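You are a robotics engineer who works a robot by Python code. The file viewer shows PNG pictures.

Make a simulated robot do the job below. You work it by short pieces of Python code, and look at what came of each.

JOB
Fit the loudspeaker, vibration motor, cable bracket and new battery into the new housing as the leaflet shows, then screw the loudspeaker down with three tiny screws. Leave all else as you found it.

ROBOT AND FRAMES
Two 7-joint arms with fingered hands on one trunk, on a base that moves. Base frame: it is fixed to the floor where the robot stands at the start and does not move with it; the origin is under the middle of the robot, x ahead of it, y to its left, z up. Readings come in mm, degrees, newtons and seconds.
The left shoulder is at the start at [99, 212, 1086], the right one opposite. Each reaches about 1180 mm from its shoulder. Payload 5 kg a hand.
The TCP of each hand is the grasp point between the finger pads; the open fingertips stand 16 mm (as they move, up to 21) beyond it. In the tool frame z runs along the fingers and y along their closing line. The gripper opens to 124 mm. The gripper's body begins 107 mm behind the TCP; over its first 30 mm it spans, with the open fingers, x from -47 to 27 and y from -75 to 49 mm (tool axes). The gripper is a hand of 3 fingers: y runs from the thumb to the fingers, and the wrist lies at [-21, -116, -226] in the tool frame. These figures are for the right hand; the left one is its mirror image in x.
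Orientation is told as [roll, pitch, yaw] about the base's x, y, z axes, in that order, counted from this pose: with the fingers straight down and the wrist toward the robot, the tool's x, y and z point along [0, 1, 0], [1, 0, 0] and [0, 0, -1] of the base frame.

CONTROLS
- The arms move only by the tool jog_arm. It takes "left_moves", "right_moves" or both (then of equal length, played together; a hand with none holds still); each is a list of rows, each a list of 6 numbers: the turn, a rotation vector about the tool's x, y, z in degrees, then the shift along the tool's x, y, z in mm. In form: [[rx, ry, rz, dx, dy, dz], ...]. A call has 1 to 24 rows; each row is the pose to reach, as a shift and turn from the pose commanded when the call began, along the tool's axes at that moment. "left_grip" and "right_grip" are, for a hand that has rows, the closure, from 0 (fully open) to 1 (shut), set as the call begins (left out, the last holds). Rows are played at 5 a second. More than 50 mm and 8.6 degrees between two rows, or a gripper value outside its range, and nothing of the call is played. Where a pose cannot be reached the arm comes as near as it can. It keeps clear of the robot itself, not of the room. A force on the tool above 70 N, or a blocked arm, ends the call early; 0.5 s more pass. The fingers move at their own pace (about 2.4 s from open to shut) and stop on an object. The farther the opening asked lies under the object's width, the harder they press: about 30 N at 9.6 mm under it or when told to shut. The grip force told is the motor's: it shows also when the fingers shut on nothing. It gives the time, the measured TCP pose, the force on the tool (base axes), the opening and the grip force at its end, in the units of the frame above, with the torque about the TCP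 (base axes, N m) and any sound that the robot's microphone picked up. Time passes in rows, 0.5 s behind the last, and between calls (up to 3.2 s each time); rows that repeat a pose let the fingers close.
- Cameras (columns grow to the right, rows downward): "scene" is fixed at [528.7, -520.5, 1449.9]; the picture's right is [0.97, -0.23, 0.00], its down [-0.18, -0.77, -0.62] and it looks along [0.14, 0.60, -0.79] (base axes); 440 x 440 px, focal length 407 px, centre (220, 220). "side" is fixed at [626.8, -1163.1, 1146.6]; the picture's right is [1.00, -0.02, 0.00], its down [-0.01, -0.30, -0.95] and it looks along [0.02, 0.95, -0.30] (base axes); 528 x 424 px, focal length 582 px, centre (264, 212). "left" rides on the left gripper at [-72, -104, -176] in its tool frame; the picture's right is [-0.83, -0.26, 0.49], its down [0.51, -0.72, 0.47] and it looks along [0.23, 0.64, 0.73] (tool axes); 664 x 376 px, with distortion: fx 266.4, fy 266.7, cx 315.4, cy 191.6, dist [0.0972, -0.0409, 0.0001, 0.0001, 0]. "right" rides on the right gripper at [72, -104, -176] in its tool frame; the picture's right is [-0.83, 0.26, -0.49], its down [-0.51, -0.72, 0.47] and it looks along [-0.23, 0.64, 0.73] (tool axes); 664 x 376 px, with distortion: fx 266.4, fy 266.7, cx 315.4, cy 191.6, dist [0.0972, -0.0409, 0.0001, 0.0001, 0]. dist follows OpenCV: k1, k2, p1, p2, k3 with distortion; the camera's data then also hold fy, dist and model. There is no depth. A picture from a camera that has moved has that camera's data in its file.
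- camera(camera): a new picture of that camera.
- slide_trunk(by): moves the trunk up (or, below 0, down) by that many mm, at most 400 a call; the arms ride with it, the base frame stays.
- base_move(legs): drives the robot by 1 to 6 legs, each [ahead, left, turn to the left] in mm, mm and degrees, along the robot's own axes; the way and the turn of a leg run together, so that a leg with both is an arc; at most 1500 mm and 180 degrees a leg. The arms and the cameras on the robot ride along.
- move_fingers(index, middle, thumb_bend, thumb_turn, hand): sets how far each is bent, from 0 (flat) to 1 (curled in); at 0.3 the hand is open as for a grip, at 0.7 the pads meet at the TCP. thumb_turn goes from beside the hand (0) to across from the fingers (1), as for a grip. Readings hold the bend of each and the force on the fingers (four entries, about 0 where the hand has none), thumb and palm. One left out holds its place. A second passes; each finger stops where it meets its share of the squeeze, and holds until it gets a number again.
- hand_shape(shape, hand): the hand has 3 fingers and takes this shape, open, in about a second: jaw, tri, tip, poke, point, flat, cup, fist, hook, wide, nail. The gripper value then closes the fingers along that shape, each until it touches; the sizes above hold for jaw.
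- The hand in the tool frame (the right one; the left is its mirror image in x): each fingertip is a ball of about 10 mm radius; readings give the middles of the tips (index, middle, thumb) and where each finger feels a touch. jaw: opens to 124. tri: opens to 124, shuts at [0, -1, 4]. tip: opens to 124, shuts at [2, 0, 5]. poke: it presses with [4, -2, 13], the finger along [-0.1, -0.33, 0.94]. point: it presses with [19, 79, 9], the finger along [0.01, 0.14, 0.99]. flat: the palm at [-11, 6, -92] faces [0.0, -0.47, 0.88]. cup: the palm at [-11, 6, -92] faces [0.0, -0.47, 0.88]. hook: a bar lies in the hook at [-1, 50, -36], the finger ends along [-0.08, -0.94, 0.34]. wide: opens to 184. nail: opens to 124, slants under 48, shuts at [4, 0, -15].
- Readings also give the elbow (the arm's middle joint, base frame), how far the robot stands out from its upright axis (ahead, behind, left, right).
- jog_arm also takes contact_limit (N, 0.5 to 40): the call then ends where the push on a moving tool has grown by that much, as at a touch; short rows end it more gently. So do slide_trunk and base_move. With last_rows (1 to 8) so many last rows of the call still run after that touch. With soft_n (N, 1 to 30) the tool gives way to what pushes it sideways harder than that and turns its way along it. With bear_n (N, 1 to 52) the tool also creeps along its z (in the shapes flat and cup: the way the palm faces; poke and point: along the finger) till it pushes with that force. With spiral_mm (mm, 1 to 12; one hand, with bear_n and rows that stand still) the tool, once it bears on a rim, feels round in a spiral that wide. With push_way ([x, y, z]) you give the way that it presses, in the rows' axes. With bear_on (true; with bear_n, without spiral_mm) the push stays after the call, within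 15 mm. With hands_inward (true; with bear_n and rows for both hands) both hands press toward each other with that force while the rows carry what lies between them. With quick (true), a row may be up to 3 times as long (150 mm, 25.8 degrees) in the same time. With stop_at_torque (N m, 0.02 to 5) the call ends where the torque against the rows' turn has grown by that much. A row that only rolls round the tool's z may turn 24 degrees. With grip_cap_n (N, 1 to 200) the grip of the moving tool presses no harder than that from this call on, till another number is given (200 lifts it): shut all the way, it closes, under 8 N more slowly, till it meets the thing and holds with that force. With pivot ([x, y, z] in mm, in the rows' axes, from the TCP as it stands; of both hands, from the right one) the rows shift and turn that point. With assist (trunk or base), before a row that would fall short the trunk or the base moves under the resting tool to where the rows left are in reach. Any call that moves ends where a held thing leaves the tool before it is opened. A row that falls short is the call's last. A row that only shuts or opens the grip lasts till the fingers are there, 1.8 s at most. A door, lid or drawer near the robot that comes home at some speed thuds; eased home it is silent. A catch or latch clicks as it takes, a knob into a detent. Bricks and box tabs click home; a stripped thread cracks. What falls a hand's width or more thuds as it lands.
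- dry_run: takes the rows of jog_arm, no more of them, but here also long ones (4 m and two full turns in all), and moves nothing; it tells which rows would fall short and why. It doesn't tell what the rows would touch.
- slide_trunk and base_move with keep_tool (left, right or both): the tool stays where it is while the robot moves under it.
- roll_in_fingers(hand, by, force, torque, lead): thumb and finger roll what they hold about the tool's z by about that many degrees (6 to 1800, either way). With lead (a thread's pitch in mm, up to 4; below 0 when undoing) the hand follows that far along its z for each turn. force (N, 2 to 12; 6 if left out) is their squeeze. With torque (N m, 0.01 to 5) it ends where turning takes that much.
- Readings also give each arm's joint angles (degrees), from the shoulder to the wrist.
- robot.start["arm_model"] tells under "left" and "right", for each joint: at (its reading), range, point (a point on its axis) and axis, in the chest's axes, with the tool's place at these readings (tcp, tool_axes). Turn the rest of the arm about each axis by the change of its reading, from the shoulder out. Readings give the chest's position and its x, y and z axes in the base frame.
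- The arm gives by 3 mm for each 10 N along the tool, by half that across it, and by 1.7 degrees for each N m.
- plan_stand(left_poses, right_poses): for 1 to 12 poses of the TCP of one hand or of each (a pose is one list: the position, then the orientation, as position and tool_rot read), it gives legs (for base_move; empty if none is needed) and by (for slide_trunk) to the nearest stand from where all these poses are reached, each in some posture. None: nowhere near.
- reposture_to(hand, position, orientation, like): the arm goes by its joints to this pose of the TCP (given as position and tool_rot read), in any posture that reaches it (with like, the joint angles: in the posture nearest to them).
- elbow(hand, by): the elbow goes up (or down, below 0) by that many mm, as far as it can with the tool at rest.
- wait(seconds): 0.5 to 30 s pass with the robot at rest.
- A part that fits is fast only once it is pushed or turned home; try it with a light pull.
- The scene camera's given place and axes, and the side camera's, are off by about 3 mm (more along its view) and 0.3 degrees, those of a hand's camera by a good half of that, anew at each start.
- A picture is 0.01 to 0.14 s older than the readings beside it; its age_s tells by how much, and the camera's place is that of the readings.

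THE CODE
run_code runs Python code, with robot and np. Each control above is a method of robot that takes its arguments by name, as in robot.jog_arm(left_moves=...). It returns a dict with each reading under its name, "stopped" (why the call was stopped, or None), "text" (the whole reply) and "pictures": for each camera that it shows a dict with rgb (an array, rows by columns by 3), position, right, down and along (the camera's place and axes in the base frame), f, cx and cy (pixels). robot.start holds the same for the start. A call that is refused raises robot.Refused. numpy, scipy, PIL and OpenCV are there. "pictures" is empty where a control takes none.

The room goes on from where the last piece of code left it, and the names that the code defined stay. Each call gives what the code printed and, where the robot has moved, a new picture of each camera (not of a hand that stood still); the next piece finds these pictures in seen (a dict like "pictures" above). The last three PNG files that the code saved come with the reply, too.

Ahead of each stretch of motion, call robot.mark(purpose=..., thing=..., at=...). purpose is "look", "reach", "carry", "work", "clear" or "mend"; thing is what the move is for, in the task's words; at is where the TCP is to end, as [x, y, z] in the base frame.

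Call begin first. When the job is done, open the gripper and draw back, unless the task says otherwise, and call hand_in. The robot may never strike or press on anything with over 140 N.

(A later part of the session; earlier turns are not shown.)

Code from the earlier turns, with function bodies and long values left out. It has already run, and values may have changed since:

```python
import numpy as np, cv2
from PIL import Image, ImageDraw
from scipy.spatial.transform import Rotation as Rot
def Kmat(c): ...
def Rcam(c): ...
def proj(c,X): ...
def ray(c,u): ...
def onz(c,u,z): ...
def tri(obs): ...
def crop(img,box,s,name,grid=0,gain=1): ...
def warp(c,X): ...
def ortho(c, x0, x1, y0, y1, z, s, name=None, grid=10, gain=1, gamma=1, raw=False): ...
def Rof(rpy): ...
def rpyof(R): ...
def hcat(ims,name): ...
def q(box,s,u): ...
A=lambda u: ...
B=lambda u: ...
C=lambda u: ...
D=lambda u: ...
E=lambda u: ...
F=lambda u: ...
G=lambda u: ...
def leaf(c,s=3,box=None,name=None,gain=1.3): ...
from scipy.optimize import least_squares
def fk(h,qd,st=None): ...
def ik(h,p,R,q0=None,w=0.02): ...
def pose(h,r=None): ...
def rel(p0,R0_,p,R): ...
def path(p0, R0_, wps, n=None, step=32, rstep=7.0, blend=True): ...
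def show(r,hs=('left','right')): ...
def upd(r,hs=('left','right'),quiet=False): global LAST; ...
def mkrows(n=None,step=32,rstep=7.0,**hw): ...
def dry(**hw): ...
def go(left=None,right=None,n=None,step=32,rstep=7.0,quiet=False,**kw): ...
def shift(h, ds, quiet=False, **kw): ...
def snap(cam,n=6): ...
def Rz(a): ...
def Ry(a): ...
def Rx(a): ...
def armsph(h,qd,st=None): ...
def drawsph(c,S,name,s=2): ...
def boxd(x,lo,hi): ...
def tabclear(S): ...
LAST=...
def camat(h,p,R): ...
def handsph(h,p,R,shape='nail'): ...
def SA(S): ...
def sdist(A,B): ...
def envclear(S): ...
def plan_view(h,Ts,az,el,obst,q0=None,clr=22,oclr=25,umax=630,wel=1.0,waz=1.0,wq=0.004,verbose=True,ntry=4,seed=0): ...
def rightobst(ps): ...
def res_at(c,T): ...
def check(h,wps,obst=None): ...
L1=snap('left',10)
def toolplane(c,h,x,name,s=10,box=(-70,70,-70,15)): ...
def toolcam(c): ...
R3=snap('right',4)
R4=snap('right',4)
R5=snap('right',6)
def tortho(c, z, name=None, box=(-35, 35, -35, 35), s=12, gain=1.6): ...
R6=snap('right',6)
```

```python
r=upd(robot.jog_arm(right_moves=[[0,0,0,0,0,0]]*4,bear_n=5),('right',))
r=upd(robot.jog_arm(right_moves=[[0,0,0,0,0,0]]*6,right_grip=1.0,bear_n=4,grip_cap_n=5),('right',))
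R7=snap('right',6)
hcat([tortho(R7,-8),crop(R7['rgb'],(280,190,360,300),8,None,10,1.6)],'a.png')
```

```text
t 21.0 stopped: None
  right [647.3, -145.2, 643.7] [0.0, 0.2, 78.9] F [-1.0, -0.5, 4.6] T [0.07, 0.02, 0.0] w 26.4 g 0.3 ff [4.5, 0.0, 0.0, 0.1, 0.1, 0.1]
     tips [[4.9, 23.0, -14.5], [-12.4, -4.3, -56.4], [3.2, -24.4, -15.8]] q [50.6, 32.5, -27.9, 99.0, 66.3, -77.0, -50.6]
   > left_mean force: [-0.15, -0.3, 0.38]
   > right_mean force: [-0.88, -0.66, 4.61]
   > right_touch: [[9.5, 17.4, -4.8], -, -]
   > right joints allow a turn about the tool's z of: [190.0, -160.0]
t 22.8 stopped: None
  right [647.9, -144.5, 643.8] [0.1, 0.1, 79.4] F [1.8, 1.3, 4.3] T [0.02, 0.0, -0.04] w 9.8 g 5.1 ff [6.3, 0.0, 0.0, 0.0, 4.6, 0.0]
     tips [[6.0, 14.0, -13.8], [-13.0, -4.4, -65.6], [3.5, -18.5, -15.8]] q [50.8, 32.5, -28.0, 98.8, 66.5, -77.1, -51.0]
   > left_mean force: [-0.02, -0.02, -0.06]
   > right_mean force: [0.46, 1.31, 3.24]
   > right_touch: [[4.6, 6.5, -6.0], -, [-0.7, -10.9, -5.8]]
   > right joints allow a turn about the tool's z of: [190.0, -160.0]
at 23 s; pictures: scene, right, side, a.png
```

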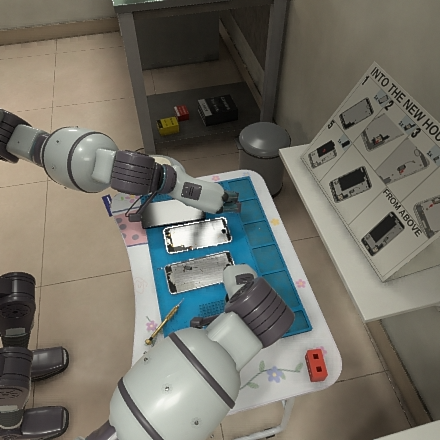

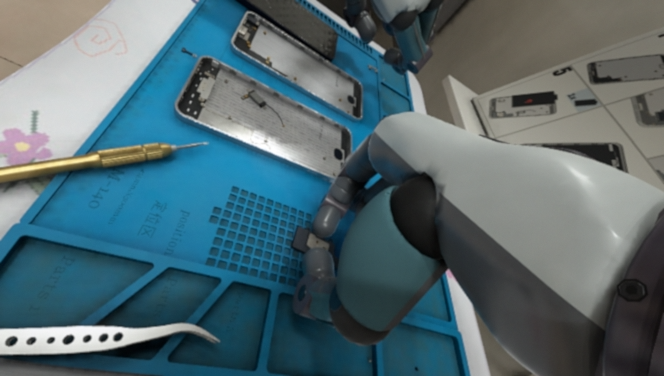

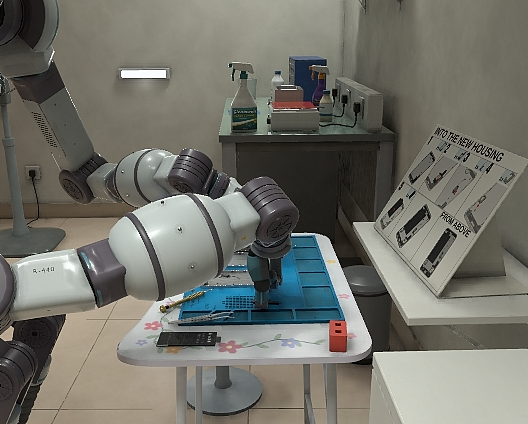

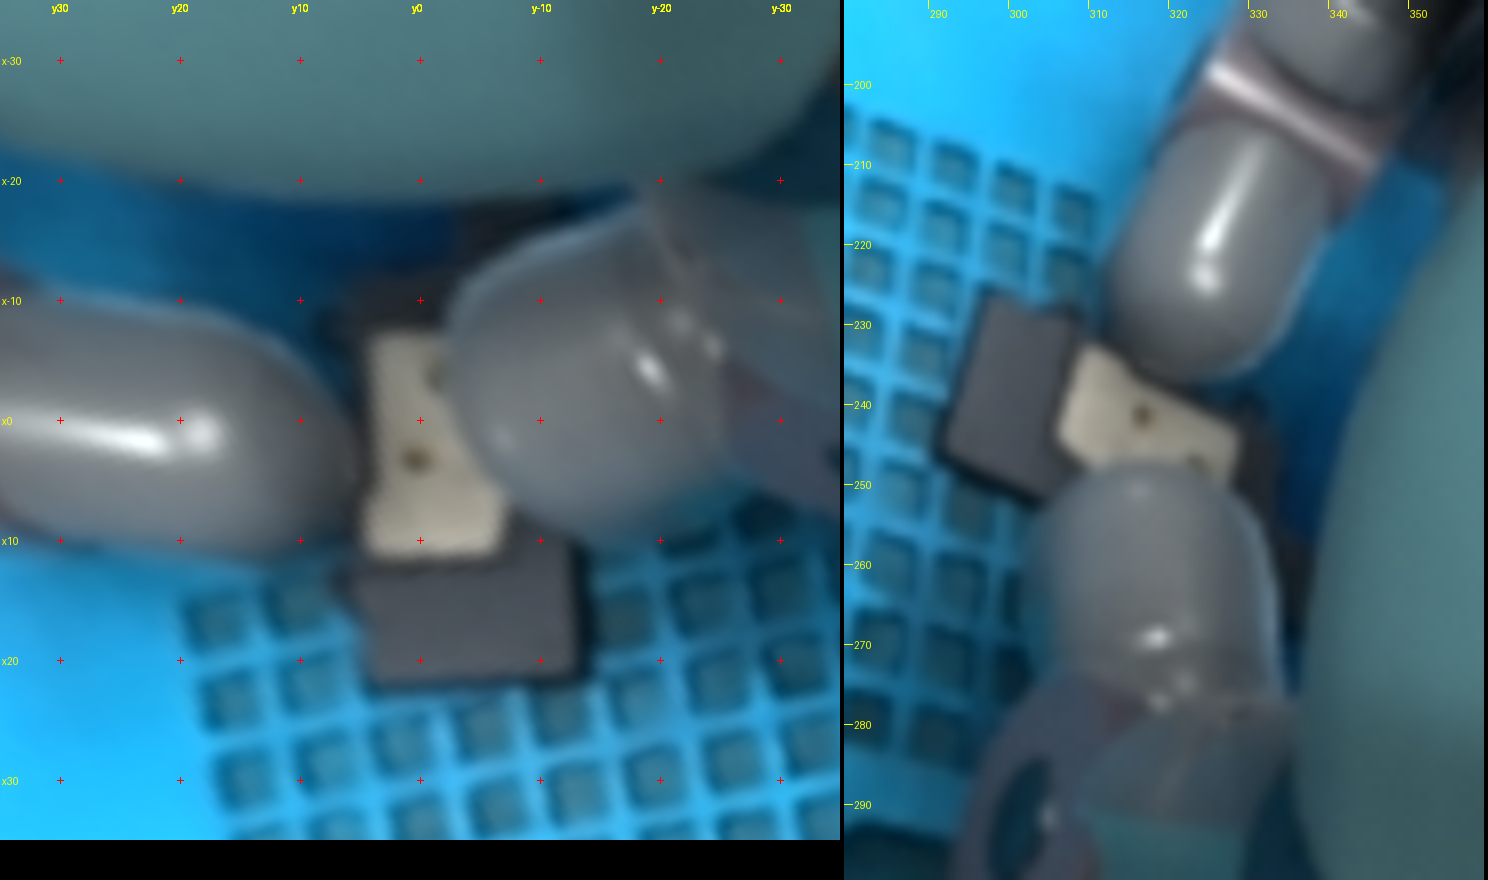

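```python
robot.mark(purpose='carry',thing='loudspeaker',at=[553,37,650])
r=shift('right',[[0,0,4],[0,0,11],[0,0,19],[0,0,27]])
R8=snap('right',6)
hcat([tortho(R8,-8),crop(R8['rgb'],(280,190,360,300),8,None,10,1.6)],'a.png')
ob=rightobst([([555,38,645],Rof([0,0,91])),([555,38,675],Rof([0,0,91]))])
for az,el in ((165,45),(135,45),(110,45)):
    V=plan_view('left',[[535,32,652],[587,30,652],[540,48,652]],az,el,ob,ntry=3,oclr=18,clr=18)
```

```text
t 24.1 stopped: None
  right [647.6, -145.2, 670.4] [0.2, 0.2, 79.4] F [-0.6, 0.3, 0.3] T [-0.01, 0.02, 0.0] w 9.0 g 5.0 ff [4.2, 0.1, 0.0, 0.1, 4.2, 0.0]
     tips [[6.0, 14.0, -13.8], [-13.2, -3.5, -68.6], [3.5, -18.5, -15.8]] q [51.8, 33.1, -27.5, 101.0, 67.3, -78.9, -48.9]
   > right_touch: [[0.3, 7.3, -5.6], -, [-2.0, -11.1, -6.3]]
   > right joints allow a turn about the tool's z of: [180.0, -160.0]
{'p': [622.08, 199.67, 678.05], 'rpy': [28.92, -10.17, -20.93], 'cam': [453.89, 105.4, 777.04], 'res': 0.38, 'az': 145.53, 'el': 45.84, 'u': [[631.41, 29.39], [509.37, 36.63], [588.84, 71.16]], 'env': 17.95, 'obs': 17.89, 'q': [29.8, 29.33, -27.76, 124.01, -13.24, -68.7, 12.95], 'elbow': [106.01, 432.26, 765.57], 'cost': 11.51}
{'p': [683.16, 147.42, 677.9], 'rpy': [30.0, -9.59, -44.78], 'cam': [490.7, 126.57, 775.37], 'res': 0.37, 'az': 125.15, 'el': 48.29, 'u': [[631.55, 29.34], [488.07, 78.04], [608.2, 74.87]], 'env': 17.96, 'obs': 17.91, 'q': [40.2, 34.72, -33.87, 116.92, 7.28, -54.42, -3.48], 'elbow': [177.04, 468.54, 797.26], 'cost': 10.21}
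{'p': [698.51, 123.98, 677.8], 'rpy': [30.35, -9.22, -53.08], 'cam': [504.97, 130.1, 775.15], 'res': 0.36, 'az': 117.69, 'el': 49.41, 'u': [[631.92, 29.04], [484.9, 91.33], [617.19, 74.21]], 'env': 18.03, 'obs': 18.06, 'q': [42.62, 33.78, -34.21, 114.16, 15.86, -51.05, -14.11], 'elbow': [194.39, 461.74, 797.55], 'cost': 9.86}
at 24 s; pictures: scene, right, side, a.png
```

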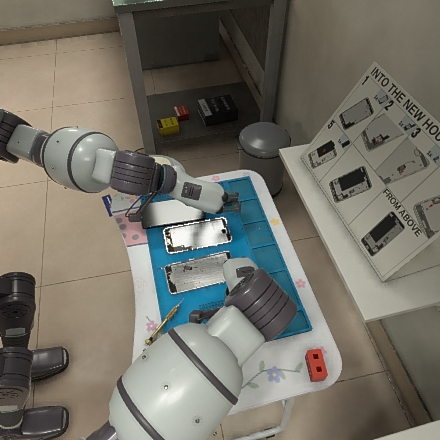

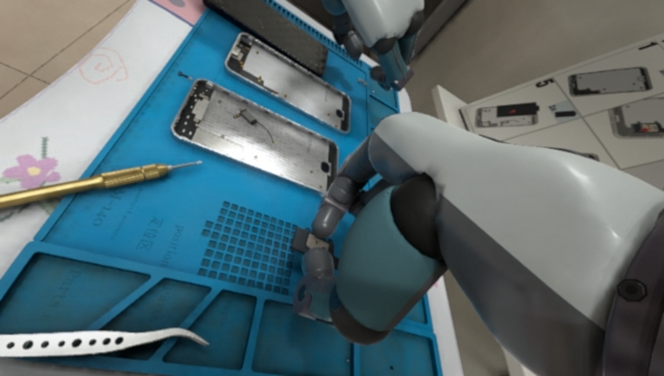

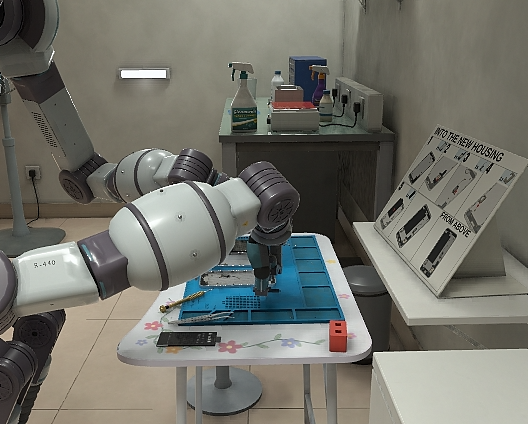

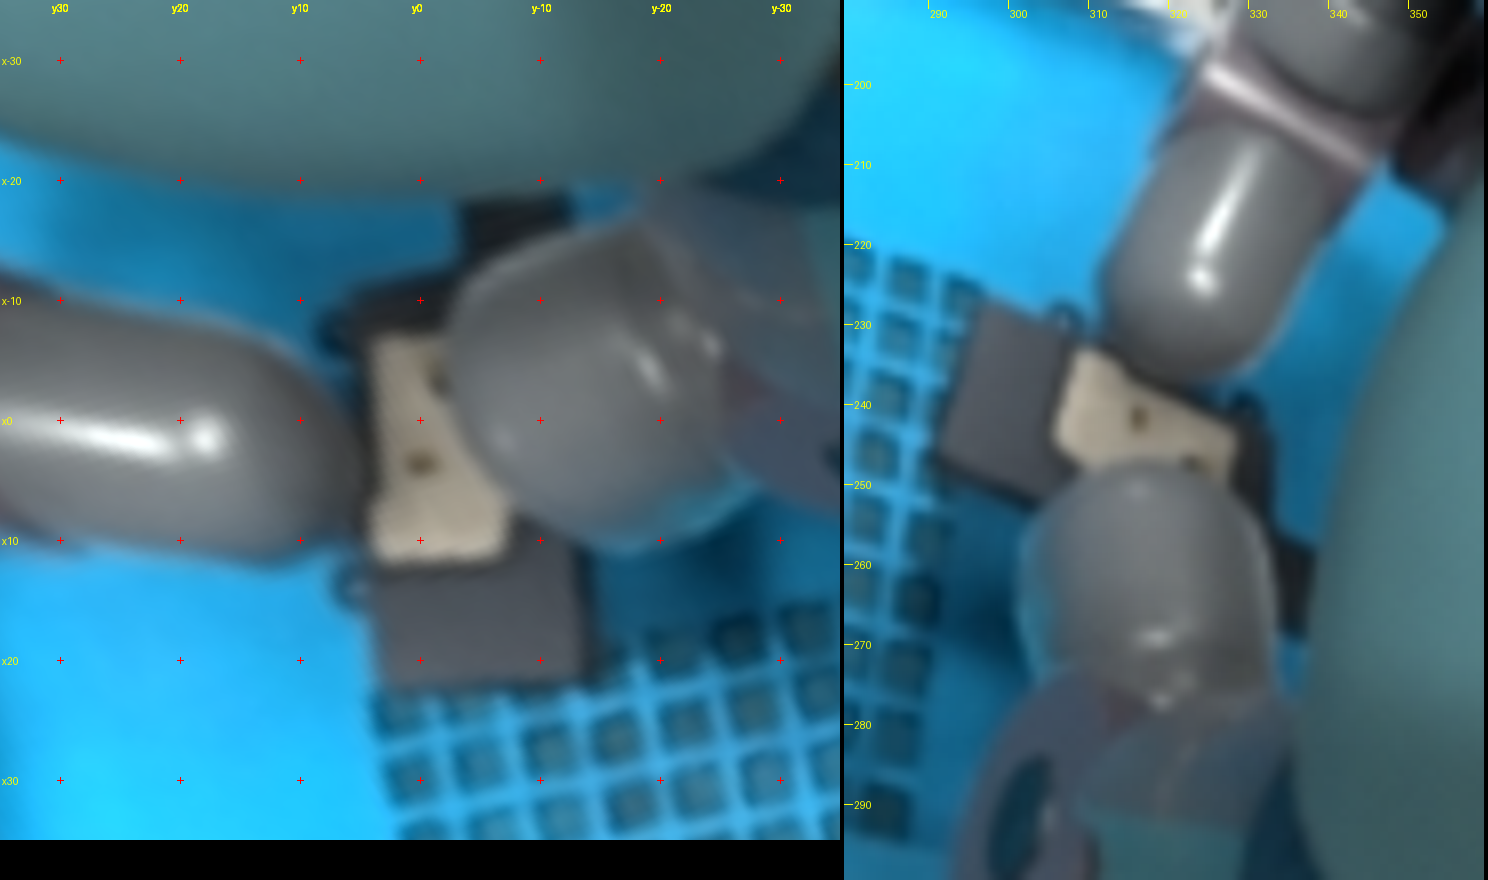

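```python
wl=[(np.array([622,200,682.]),Rof([29,-10,-21]))]
wr=[(np.array([600,-50,675.]),Rof([0,0,84])),(np.array([557,40.5,661.]),Rof([0,0,88.3]))]
ps=mkrows(left=wl,right=wr,n=10); ql=np.array(LAST['left_joint angles']);qr=np.array(LAST['right_joint angles'])
for a,b in zip(ps['left'],ps['right']):
    ql,_=ik('left',*a,ql); qr,_=ik('right',*b,qr)
    SL=armsph('left',ql)+handsph('left',*a); SR=armsph('right',qr)+handsph('right',*b)
    print(round(sdist(SL,SR).min()),round(envclear(SL).min()),round(envclear(armsph('right',qr)).min()),end=' | ')
r=go(left=wl,right=wr,n=10)
R9=snap('right',6); L2=snap('left',6)
crop(L2['rgb'],(400,0,664,200),6,'a.png',10,1.6)
hcat([ortho(R9,515,600,10,80,650,10,None,10,1.4),ortho(L2,515,600,10,80,650,10,None,10,1.4)],'b.png')
```

```text
97 27 121 | 88 27 120 | 78 26 116 | 68 25 112 | 58 25 107 | 49 24 103 | 41 23 99 | 35 23 95 | 30 22 92 | 23 22 89 | t 26.6 stopped: None
  left [621.5, 198.8, 680.9] [29.2, -9.7, -21.1] F [0.0, 0.0, -0.8] T [-0.01, 0.01, 0.0] w 23.6 g 0.2 ff [0.0, 0.1, 0.0, 0.1, 0.1, 0.0]
     tips [[-4.9, 21.2, -14.3], [13.2, -4.2, -57.2], [-2.8, -22.8, -16.5]] q [28.3, 26.5, -25.0, 124.4, -13.2, -68.7, 8.7]
  right [557.3, 41.9, 659.3] [-0.1, 0.0, 87.9] F [0.2, -0.1, 0.6] T [0.03, 0.01, 0.02] w 8.9 g 5.0 ff [4.2, 0.0, 0.0, 0.0, 4.0, 0.1]
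     tips [[5.6, 12.5, -13.7], [-13.2, -3.5, -68.6], [3.5, -18.5, -15.8]] q [50.8, 22.2, -40.0, 108.6, 55.3, -79.7, -40.2]
   > right_touch: [[0.8, 6.8, -5.9], -, [-2.1, -11.5, -6.4]]
   > left joints allow a turn about the tool's z of: [200.0, -70.0]
   > right joints allow a turn about the tool's z of: [80.0, -160.0]
at 27 s; pictures: scene, right, left, side, a.png, b.png
```

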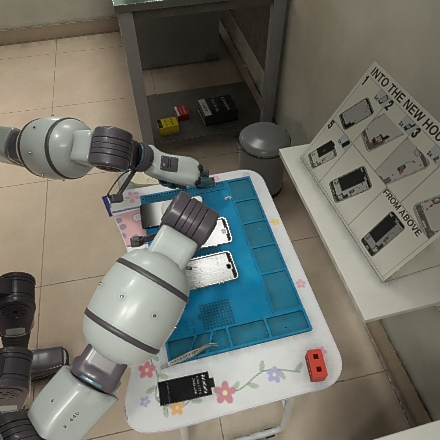

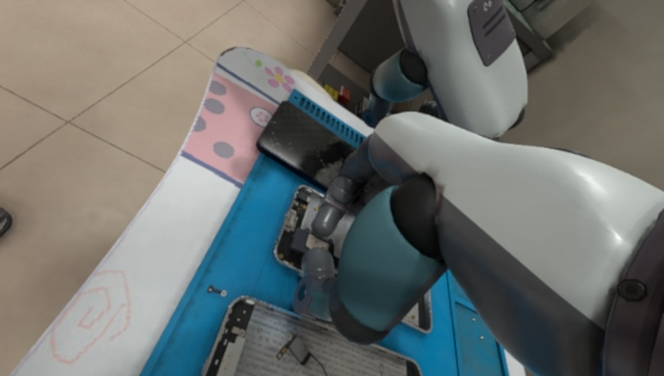

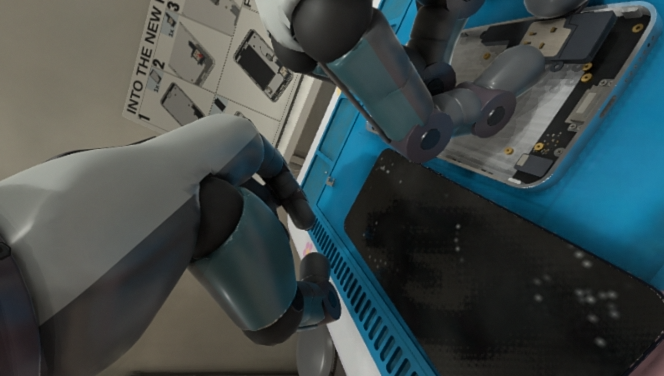

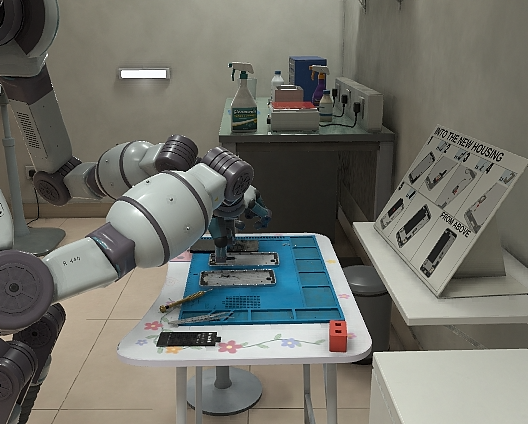

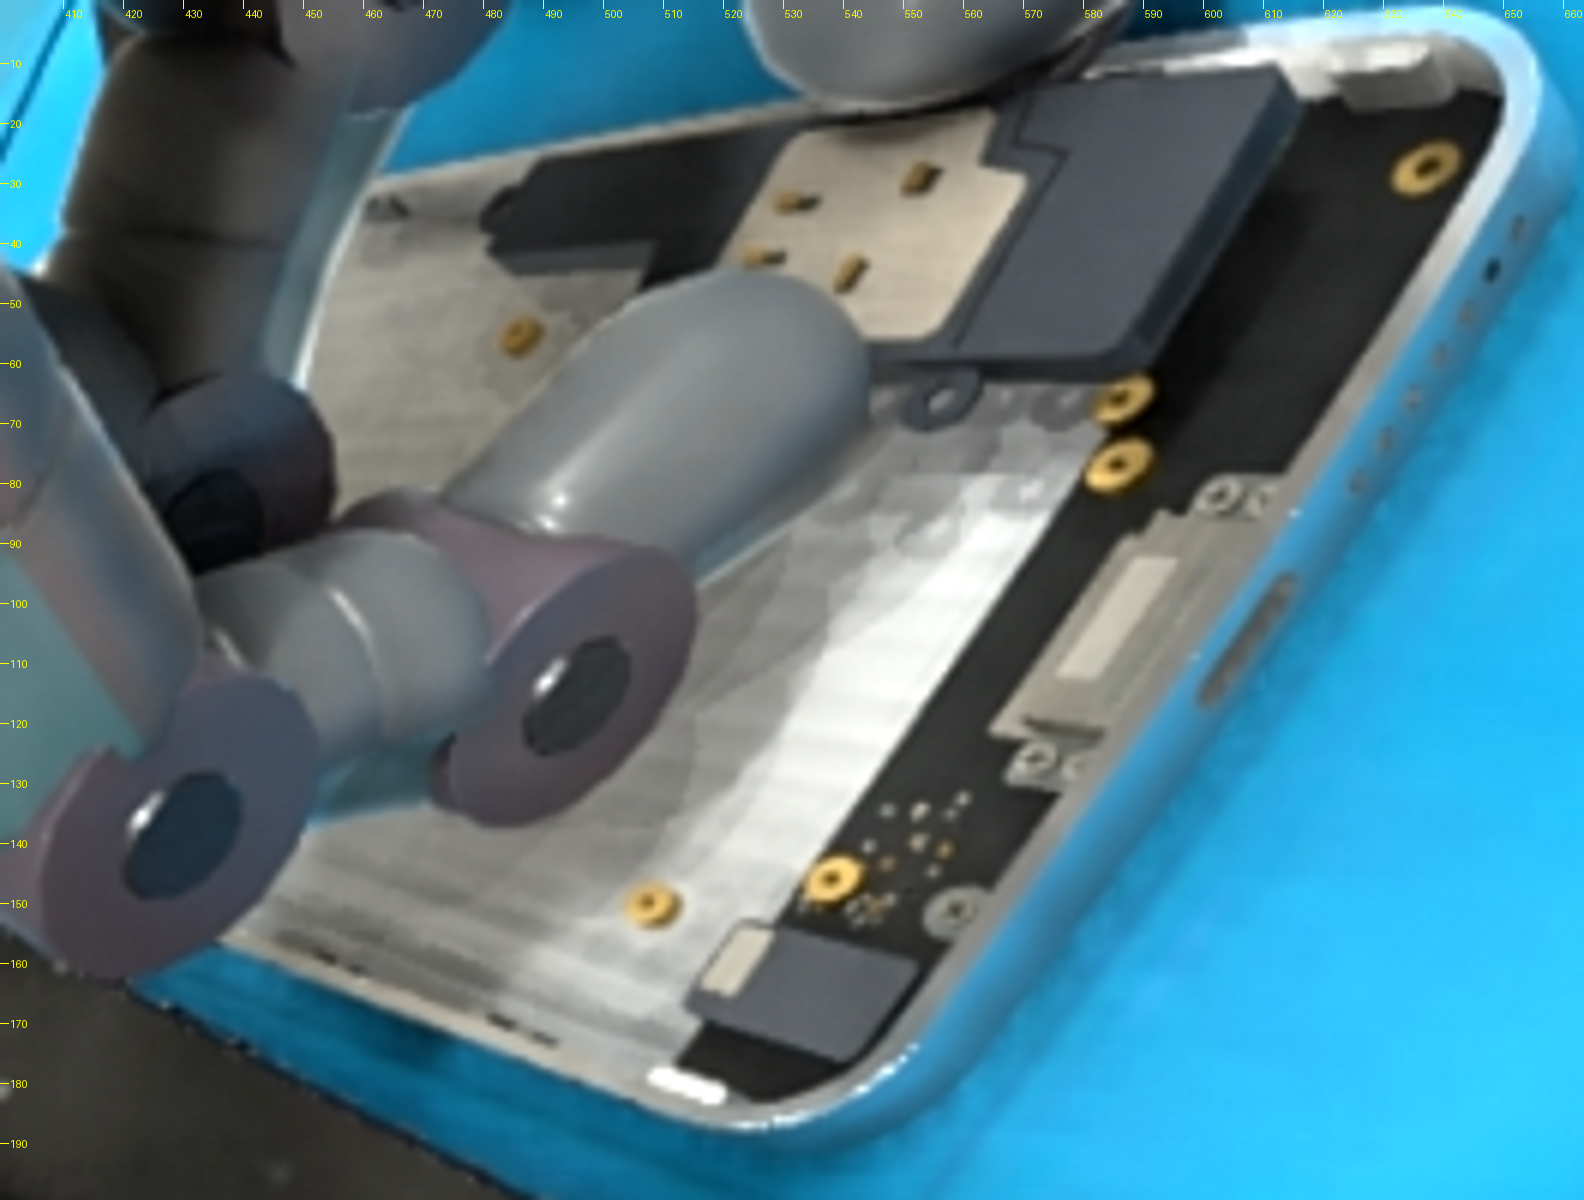

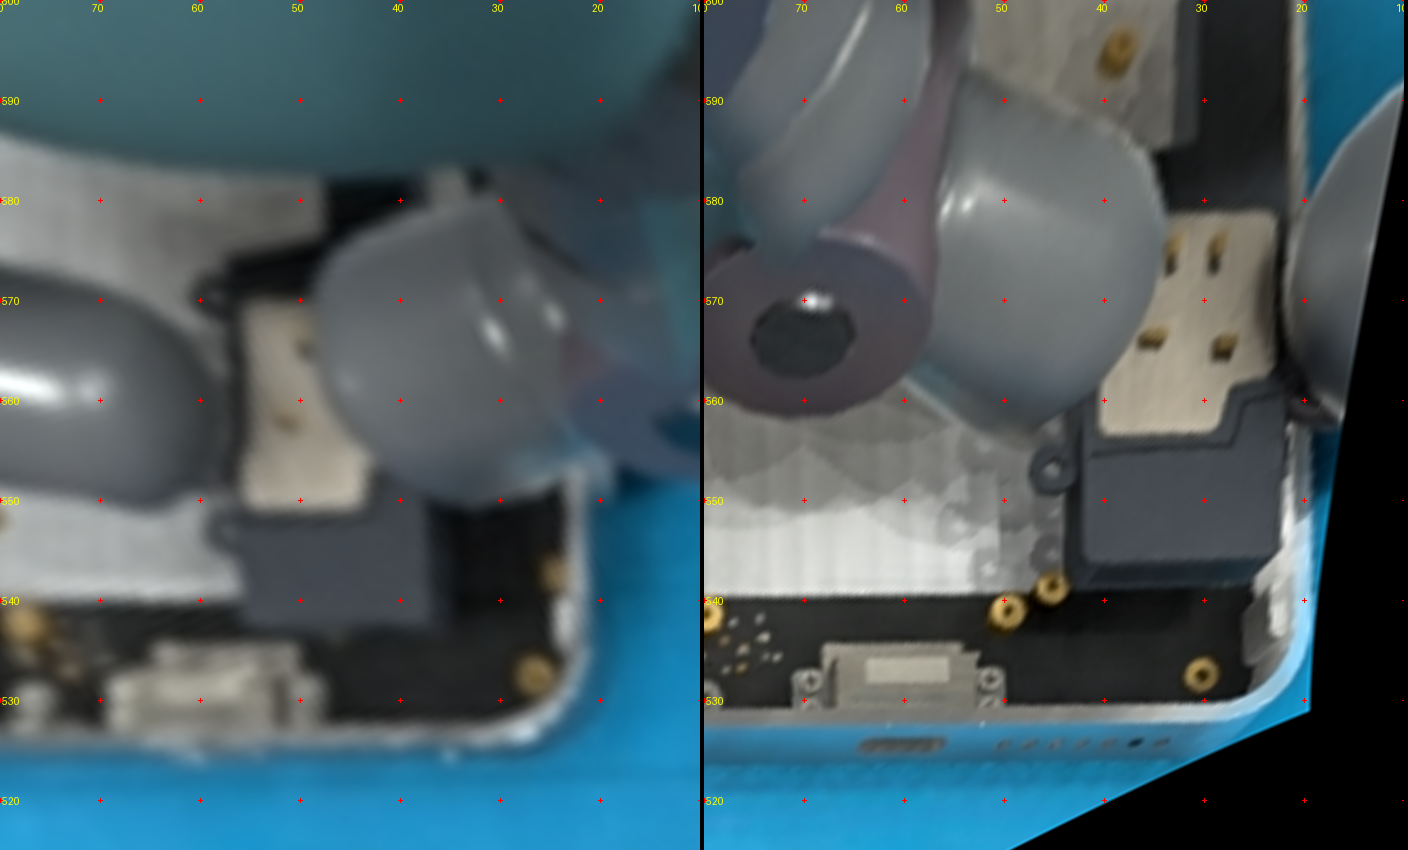

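```python
lib3 = r'''
def adj(c,x):
    d=dict(c); d['position']=np.array(c['position'],float)+x[:3]
    M=Rcam(c)@Rot.from_rotvec(np.radians(x[3:6])).as_matrix().T; d['right'],d['down'],d['along']=M; return d
def ba(PICS,OBS,X0,fixed=(),sp=1.5,sr=0.25,spx=0.35,zpri=None,verbose=True):
    names=list(OBS); pts=sorted({k for n in names for k in OBS[n]}-set(fixed)); nc=len(names)
    def unpack(x):
        cams={n:adj(PICS[n],x[6*i:6*i+6]) for i,n in enumerate(names)}
        X={k:np.array(X0[k],float) for k in fixed}; X.update({k:x[6*nc+3*j:6*nc+3*j+3] for j,k in enumerate(pts)}); return cams,X
    def f(x):
        cams,X=unpack(x); r=[]
        for i,n in enumerate(names):
            ks=list(OBS[n]); r.append(((proj(cams[n],np.array([X[k] for k in ks]))-np.array([OBS[n][k] for k in ks]))/spx).ravel())
            m=2 if 'dist' not in PICS[n] else 1
            r.append(x[6*i:6*i+3]/sp/m); r.append(x[6*i+3:6*i+6]/sr)
        for k in pts: r.append((X[k]-np.array(X0[k]))/np.array([30,30,(zpri or {}).get(k,8)]))
        return np.concatenate(r)
    x0=np.r_[np.zeros(6*nc),np.concatenate([np.array(X0[k],float) for k in pts]) if pts else []]
    s=least_squares(f,x0,loss='soft_l1',f_scale=2); cams,X=unpack(s.x)
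    if verbose:
        for i,n in enumerate(names):
            print(n,s.x[6*i:6*i+6],{k:(proj(cams[n],X[k])-OBS[n][k]).round(1).tolist() for k in OBS[n]})
        for k in pts: print(k,X[k])
    return cams,X
def mark(c,pts,box,s,name,gain=1.6,grid=10):
    im=crop(c['rgb'],box,s,None,grid,gain); d=ImageDraw.Draw(im)
    for k,X in pts.items():
        u=(proj(c,np.array(X,float))+.5-box[:2])*s
        d.line([u[0]-4,u[1],u[0]+4,u[1]],fill='red'); d.line([u[0],u[1]-4,u[0],u[1]+4],fill='red'); d.text((u[0]+6,u[1]+4),k,fill='red')
    if name: im.save(name)
    return im
def tiles(c,pts,name,w=8,s=12,gain=1.6,cols=8):
    ims=[]
    for k,X in pts.items():
        u=proj(c,np.array(X,float)) if len(X)==3 else np.array(X,float)
        if not(-2<u[0]<c['rgb'].shape[1]+2 and -2<u[1]<c['rgb'].shape[0]+2): continue
        g=(np.arange(2*w*s)+.5)/s-w
        U,Vv=np.meshgrid(u[0]+g,u[1]+g)
        a=cv2.remap(np.asarray(c['rgb'],np.float32),U.astype(np.float32),Vv.astype(np.float32),cv2.INTER_CUBIC)
        im=Image.fromarray(np.clip(a*gain,0,255).astype(np.uint8)); d=ImageDraw.Draw(im); m=w*s
        for dx,dy in ((1,0),(0,1),(-1,0),(0,-1)): d.line([m+dx*m*.6,m+dy*m*.6,m+dx*m,m+dy*m],fill='red')
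        d.ellipse([m-1,m-1,m+1,m+1],fill='red'); d.text((2,2),'%s %.1f %.1f'%(k,u[0],u[1]),fill='yellow'); ims.append(im)
    n=len(ims); rows=(n+cols-1)//cols; o=Image.new('RGB',(min(n,cols)*(2*w*s+4),rows*(2*w*s+4)))
    for i,im in enumerate(ims): o.paste(im,((i%cols)*(2*w*s+4),(i//cols)*(2*w*s+4)))
    if name: o.save(name)
    return o
'''
open('lib3.py','w').write(lib3); exec(lib3)
PICS={'L1':L1,'L2':L2,'R9':R9}
def Q(box,s,d): return {k:q(box,s,u) for k,u in d.items()}
OBS={'L1':{**Q((440,0),7,dict(bA=(1110,718),bD=(1173,822),bB=(577,823),bC=(244,621),bG=(99,803),ring=(1453,234),s1=(1404,847))),
  **Q((0,0),2.4,dict(bF=(1309,566),bE=(1420,548),s2=(1513,464),s3=(1515,564),bH=(931,350),bI=(916,307)))},
 'L2':Q((400,0),6,dict(bA=(1122,398),bD=(1117,465),bE=(831,879),bF=(649,903),bG=(515,335),ring=(1426,168),s1=(1218,496),s2=(1033,759),s3=(953,911)))}
X0={k:onz(L1,u,651) for k,u in OBS['L1'].items()}
cams,X=ba(PICS,OBS,X0)
tiles(L1,OBS['L1'],'a.png'); tiles(L2,OBS['L2'],'b.png')
mark(R9,X,(265,175,345,285),12,'c.png',2)
```

```text
L1 [-0.22 -0.15  0.45 -0.04 -0.02 -0.07] {'bA': [0.1, -0.0], 'bD': [-0.1, 0.0], 'bB': [0.0, 0.0], 'bC': [0.0, 0.0], 'bG': [-0.1, -0.0], 'ring': [0.0, -0.0], 's1': [0.0, -0.0], 'bF': [0.1, -0.0], 'bE': [-0.0, 0.0], 's2': [-0.1, 0.0], 's3': [-0.0, 0.0], 'bH': [0.0, 0.0], 'bI': [0.0, 0.0]}
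L2 [ 0.21  0.16 -0.34  0.05  0.02  0.07] {'bA': [-0.2, -0.0], 'bD': [0.1, 0.0], 'bE': [0.1, 0.0], 'bF': [-0.2, -0.1], 'bG': [0.1, 0.1], 'ring': [-0.0, 0.0], 's1': [-0.0, 0.0], 's2': [0.2, 0.0], 's3': [0.0, -0.0]}
bA [540.41  46.24 651.37]
bB [561.42  46.48 651.02]
bC [583.88  30.38 651.04]
bD [538.17  50.58 651.  ]
bE [537.91  80.46 650.91]
bF [548.96  85.31 650.78]
bG [596.82  38.32 648.49]
bH [651.15  48.86 651.08]
bI [662.77  35.2  651.1 ]
ring [532.85  30.55 649.51]
s1 [530.89  52.71 651.98]
s2 [530.95  70.24 651.55]
s3 [530.33  80.45 650.01]
at 27 s; pictures: a.png, b.png, c.png
```

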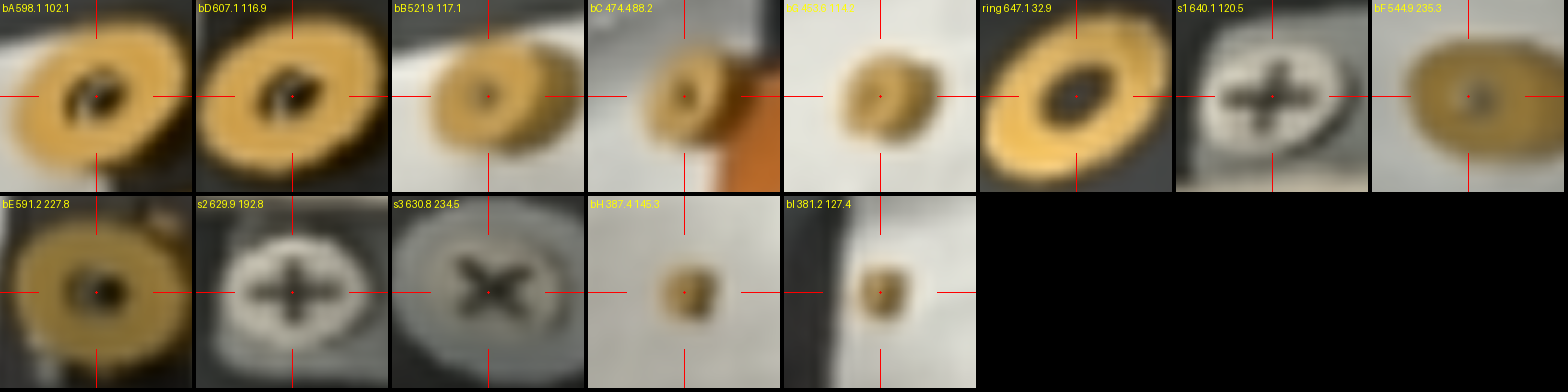

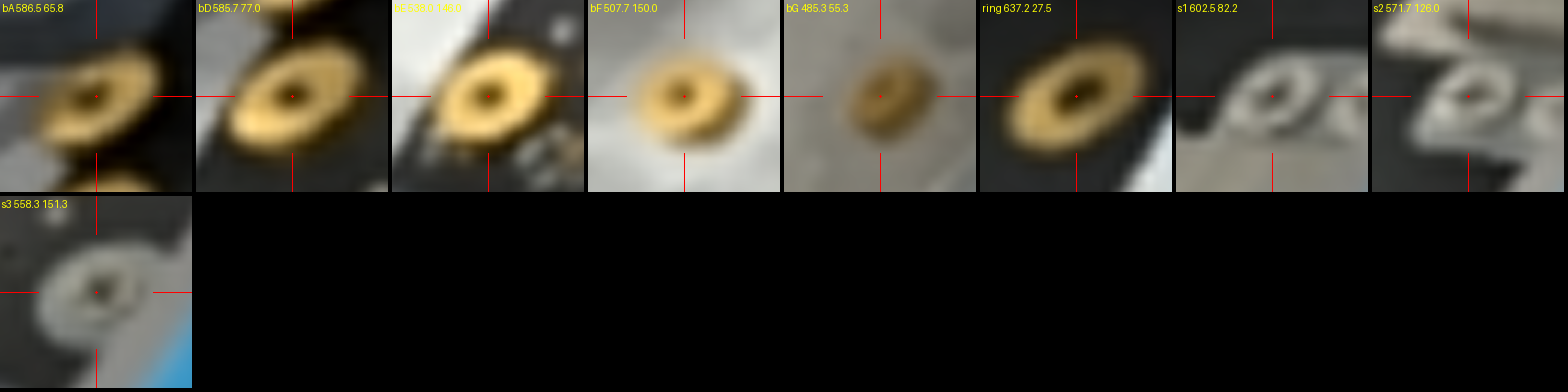

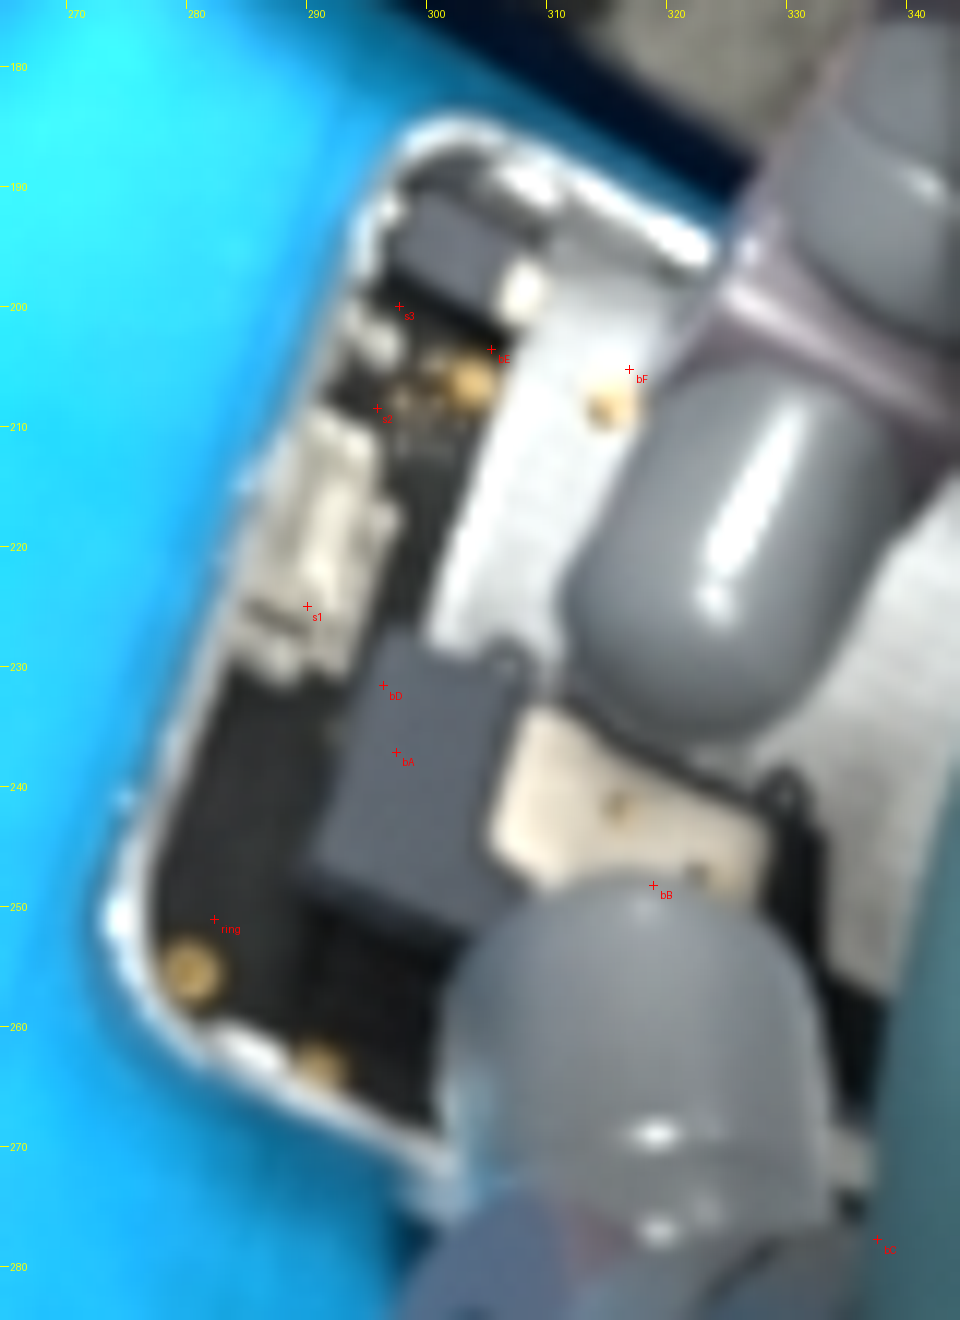

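```python
OBS['R9']=Q((265,175),12,dict(bE=(470,382),bF=(611,408),ring=(189,972),s1=(280,666),lugA=(507,664),k1=(619,806)))
OBS['L2'].update(Q((400,0),6,dict(lugA=(938,400),k1=(850,273))))
X['lugA']=np.array([541,48,666.]);X['k1']=np.array([551,43,668.])
del OBS['L2']['bG']
X['bG'][2]=651
cams,X=ba(PICS,OBS,X,zpri={k:0.3 for k in ('bG','bB','bC','bH','bI')})
zl=X['lugA'][2]
lugB=onz(cams['R9'],q((265,175),12,(786,797)),zl); print('lugB',lugB,np.linalg.norm(lugB-X['lugA']),np.degrees(np.arctan2(*(lugB-X['lugA'])[1::-1])), 'boss',np.degrees(np.arctan2(*(X['bB']-X['bA'])[1::-1])))
zt=X['k1'][2]
hcat([ortho(cams['L2'],525,595,15,60,z,13,None,10,2.2) for z in (zl,zt-0.4)]+[ortho(cams['R9'],525,595,15,60,zt-.4,13,None,10,2.2)],'a.png')
ortho(cams['L1'],525,595,15,60,651,13,'b.png',10,2)
```

```text
L1 [-0.05 -1.01  0.37 -0.05  0.06 -0.03] {'bA': [0.1, -0.0], 'bD': [-0.1, 0.0], 'bB': [0.0, 0.0], 'bC': [0.0, 0.0], 'bG': [-0.0, -0.0], 'ring': [0.0, 0.1], 's1': [-0.0, -0.2], 'bF': [0.1, -0.0], 'bE': [-0.0, 0.2], 's2': [-0.1, 0.0], 's3': [-0.0, 0.0], 'bH': [-0.0, 0.0], 'bI': [-0.0, 0.0]}
L2 [-0.38  0.05 -0.08 -0.01 -0.04  0.07] {'bA': [-0.2, -0.0], 'bD': [0.1, 0.0], 'bE': [0.1, -0.1], 'bF': [-0.2, -0.1], 'ring': [-0.0, -0.1], 's1': [0.0, 0.3], 's2': [0.2, 0.0], 's3': [0.0, -0.0], 'lugA': [-0.0, -0.0], 'k1': [-0.0, -0.0]}
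R9 [ 0.42  0.98  0.47  0.13 -0.05 -0.07] {'bE': [0.1, 0.2], 'bF': [0.0, -0.0], 'ring': [-0.1, 0.0], 's1': [0.1, -0.2], 'lugA': [-0.0, -0.0], 'k1': [-0.1, 0.0]}
bA [541.53  44.93 649.47]
bB [561.32  45.7  651.02]
bC [583.72  29.65 651.04]
bD [539.25  49.34 649.09]
bE [538.71  79.78 649.42]
bF [550.21  84.72 648.85]
bG [593.59  38.48 651.  ]
bH [650.65  48.15 651.08]
bI [662.2   34.56 651.1 ]
k1 [552.12  43.64 665.62]
lugA [543.05  51.13 662.6 ]
ring [533.74  29.03 647.79]
s1 [532.28  51.28 649.25]
s2 [531.88  69.37 649.67]
s3 [531.22  79.77 648.12]
lugB [565.24  52.21 662.6 ] 22.221640059299148 2.773885825536437 boss 2.243704263548829
at 27 s; pictures: a.png, b.png
```

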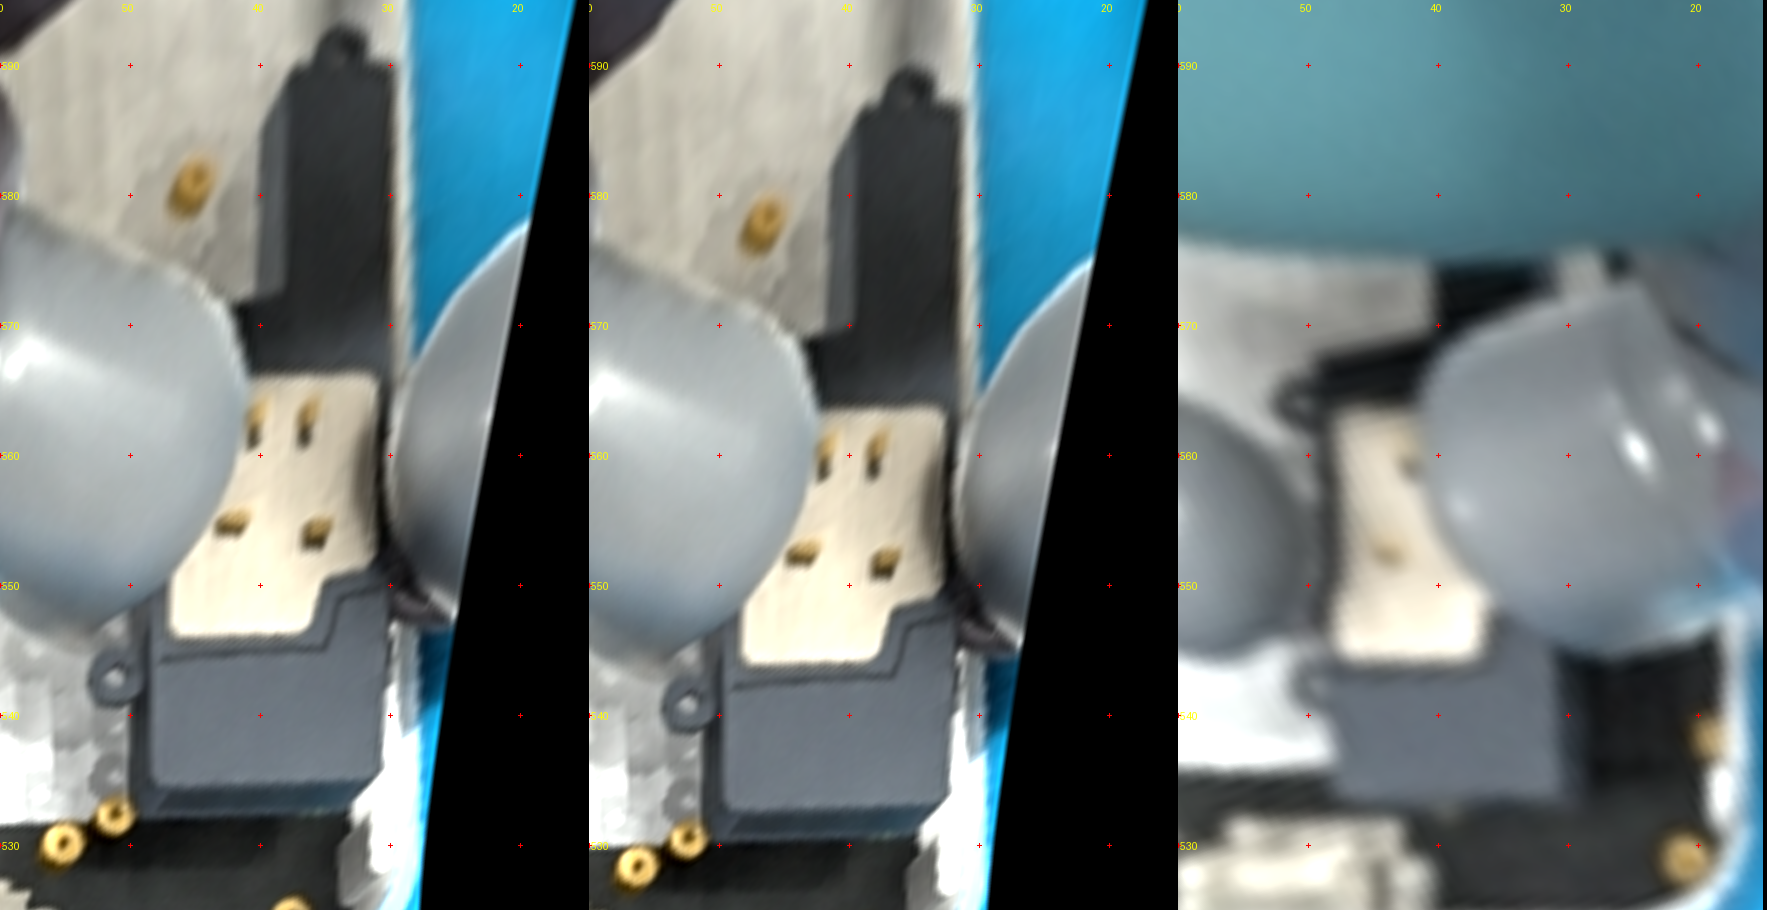

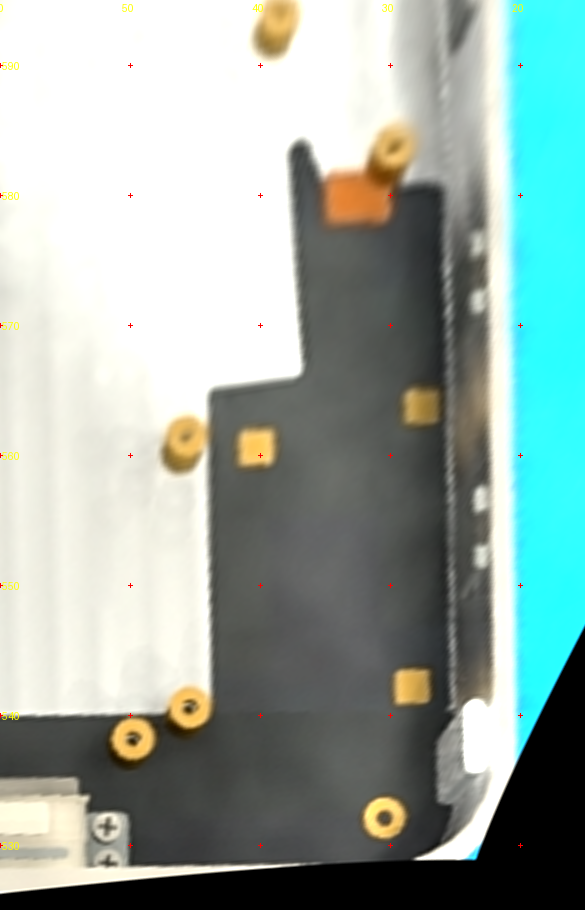

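```python
for k in X:
    if k[0]=='b': X[k][2]=651.3
cams,X=ba(PICS,OBS,X,zpri={k:0.1 for k in X if k[0]=='b'})
LM={k:v.copy() for k,v in X.items() if k not in('lugA','k1')}
def fitpart(model,obs,x0=np.zeros(6),pri=(50,50,50,4,8,20),c0=None):
    c0=np.mean(list(model.values()),0) if c0 is None else c0
    def T(x,k): return Rot.from_rotvec(np.radians(x[3:])).apply(model[k]-c0)+c0+x[:3]
    def f(x): return np.r_[np.concatenate([(proj(c,T(x,k))-u)/0.3 for c,k,u in obs]),(x-x0)/np.array(pri)]
    s=least_squares(f,x0); print('shift',s.x[:3],'rot',s.x[3:],'res',(s.fun[:-6]*.3).round(1)); return s.x,{k:T(s.x,k) for k in model}
SPK={'A':LM['bA'],'B':LM['bB'],'C':LM['bC']}
uC=proj(cams['L2'],np.array([591.3,33.6,662.6]))
x,pts=fitpart(SPK,[(cams['L2'],'A',OBS['L2']['lugA']),(cams['R9'],'A',OBS['R9']['lugA']),(cams['R9'],'B',q((265,175),12,(786,797))),(cams['L2'],'C',q((400,0),6,(508,210)))],np.array([0,0,14,0,0,0.]))
print(pts)
hcat([tiles(cams['L2'],pts,None,12,12,3),tiles(cams['R9'],pts,None,8,18,2.5)],'a.png')
```

```text
L1 [-0.21 -1.16  1.14 -0.04  0.04 -0.04] {'bA': [0.1, -0.1], 'bD': [-0.1, 0.1], 'bB': [0.0, 0.0], 'bC': [0.0, 0.0], 'bG': [0.0, 0.0], 'ring': [0.0, 0.0], 's1': [-0.0, -0.2], 'bF': [0.1, 0.0], 'bE': [-0.0, 0.1], 's2': [-0.1, 0.0], 's3': [-0.0, -0.0], 'bH': [0.0, 0.0], 'bI': [0.0, 0.0]}
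L2 [-0.05 -0.44  0.07 -0.04 -0.07  0.02] {'bA': [-0.2, 0.0], 'bD': [0.1, -0.1], 'bE': [0.1, -0.0], 'bF': [-0.2, -0.2], 'ring': [-0.0, -0.1], 's1': [0.0, 0.3], 's2': [0.2, 0.0], 's3': [0.0, 0.0], 'lugA': [-0.0, -0.0], 'k1': [-0.1, -0.0]}
R9 [ 0.27  1.77  0.56  0.21 -0.05  0.  ] {'bE': [0.1, 0.3], 'bF': [-0.0, -0.3], 'ring': [-0.0, 0.0], 's1': [0.2, -0.2], 'lugA': [-0.0, 0.0], 'k1': [-0.1, 0.0]}
bA [540.77  45.06 651.3 ]
bB [561.62  45.42 651.3 ]
bC [584.16  29.27 651.3 ]
bD [538.29  49.53 651.3 ]
bE [537.95  79.52 651.31]
bF [548.96  84.35 651.28]
bG [594.05  38.15 651.3 ]
bH [651.61  47.84 651.3 ]
bI [663.28  34.15 651.3 ]
k1 [551.17  43.8  667.33]
lugA [542.19  51.22 664.37]
ring [533.04  29.36 649.66]
s1 [531.56  51.38 651.19]
s2 [531.14  69.24 651.66]
s3 [530.48  79.51 650.17]
shift [ 1.61  6.19 14.24] rot [ 1.42 -3.97  0.37] res [-0.1 -0.   0.   0.3 -0.4 -0.3  0.  -0. ]
{'A': array([542.39,  51.13, 664.18]), 'B': array([563.19,  51.61, 665.64]), 'C': array([585.8 ,  35.59, 666.8 ])}
at 27 s; pictures: a.png
```

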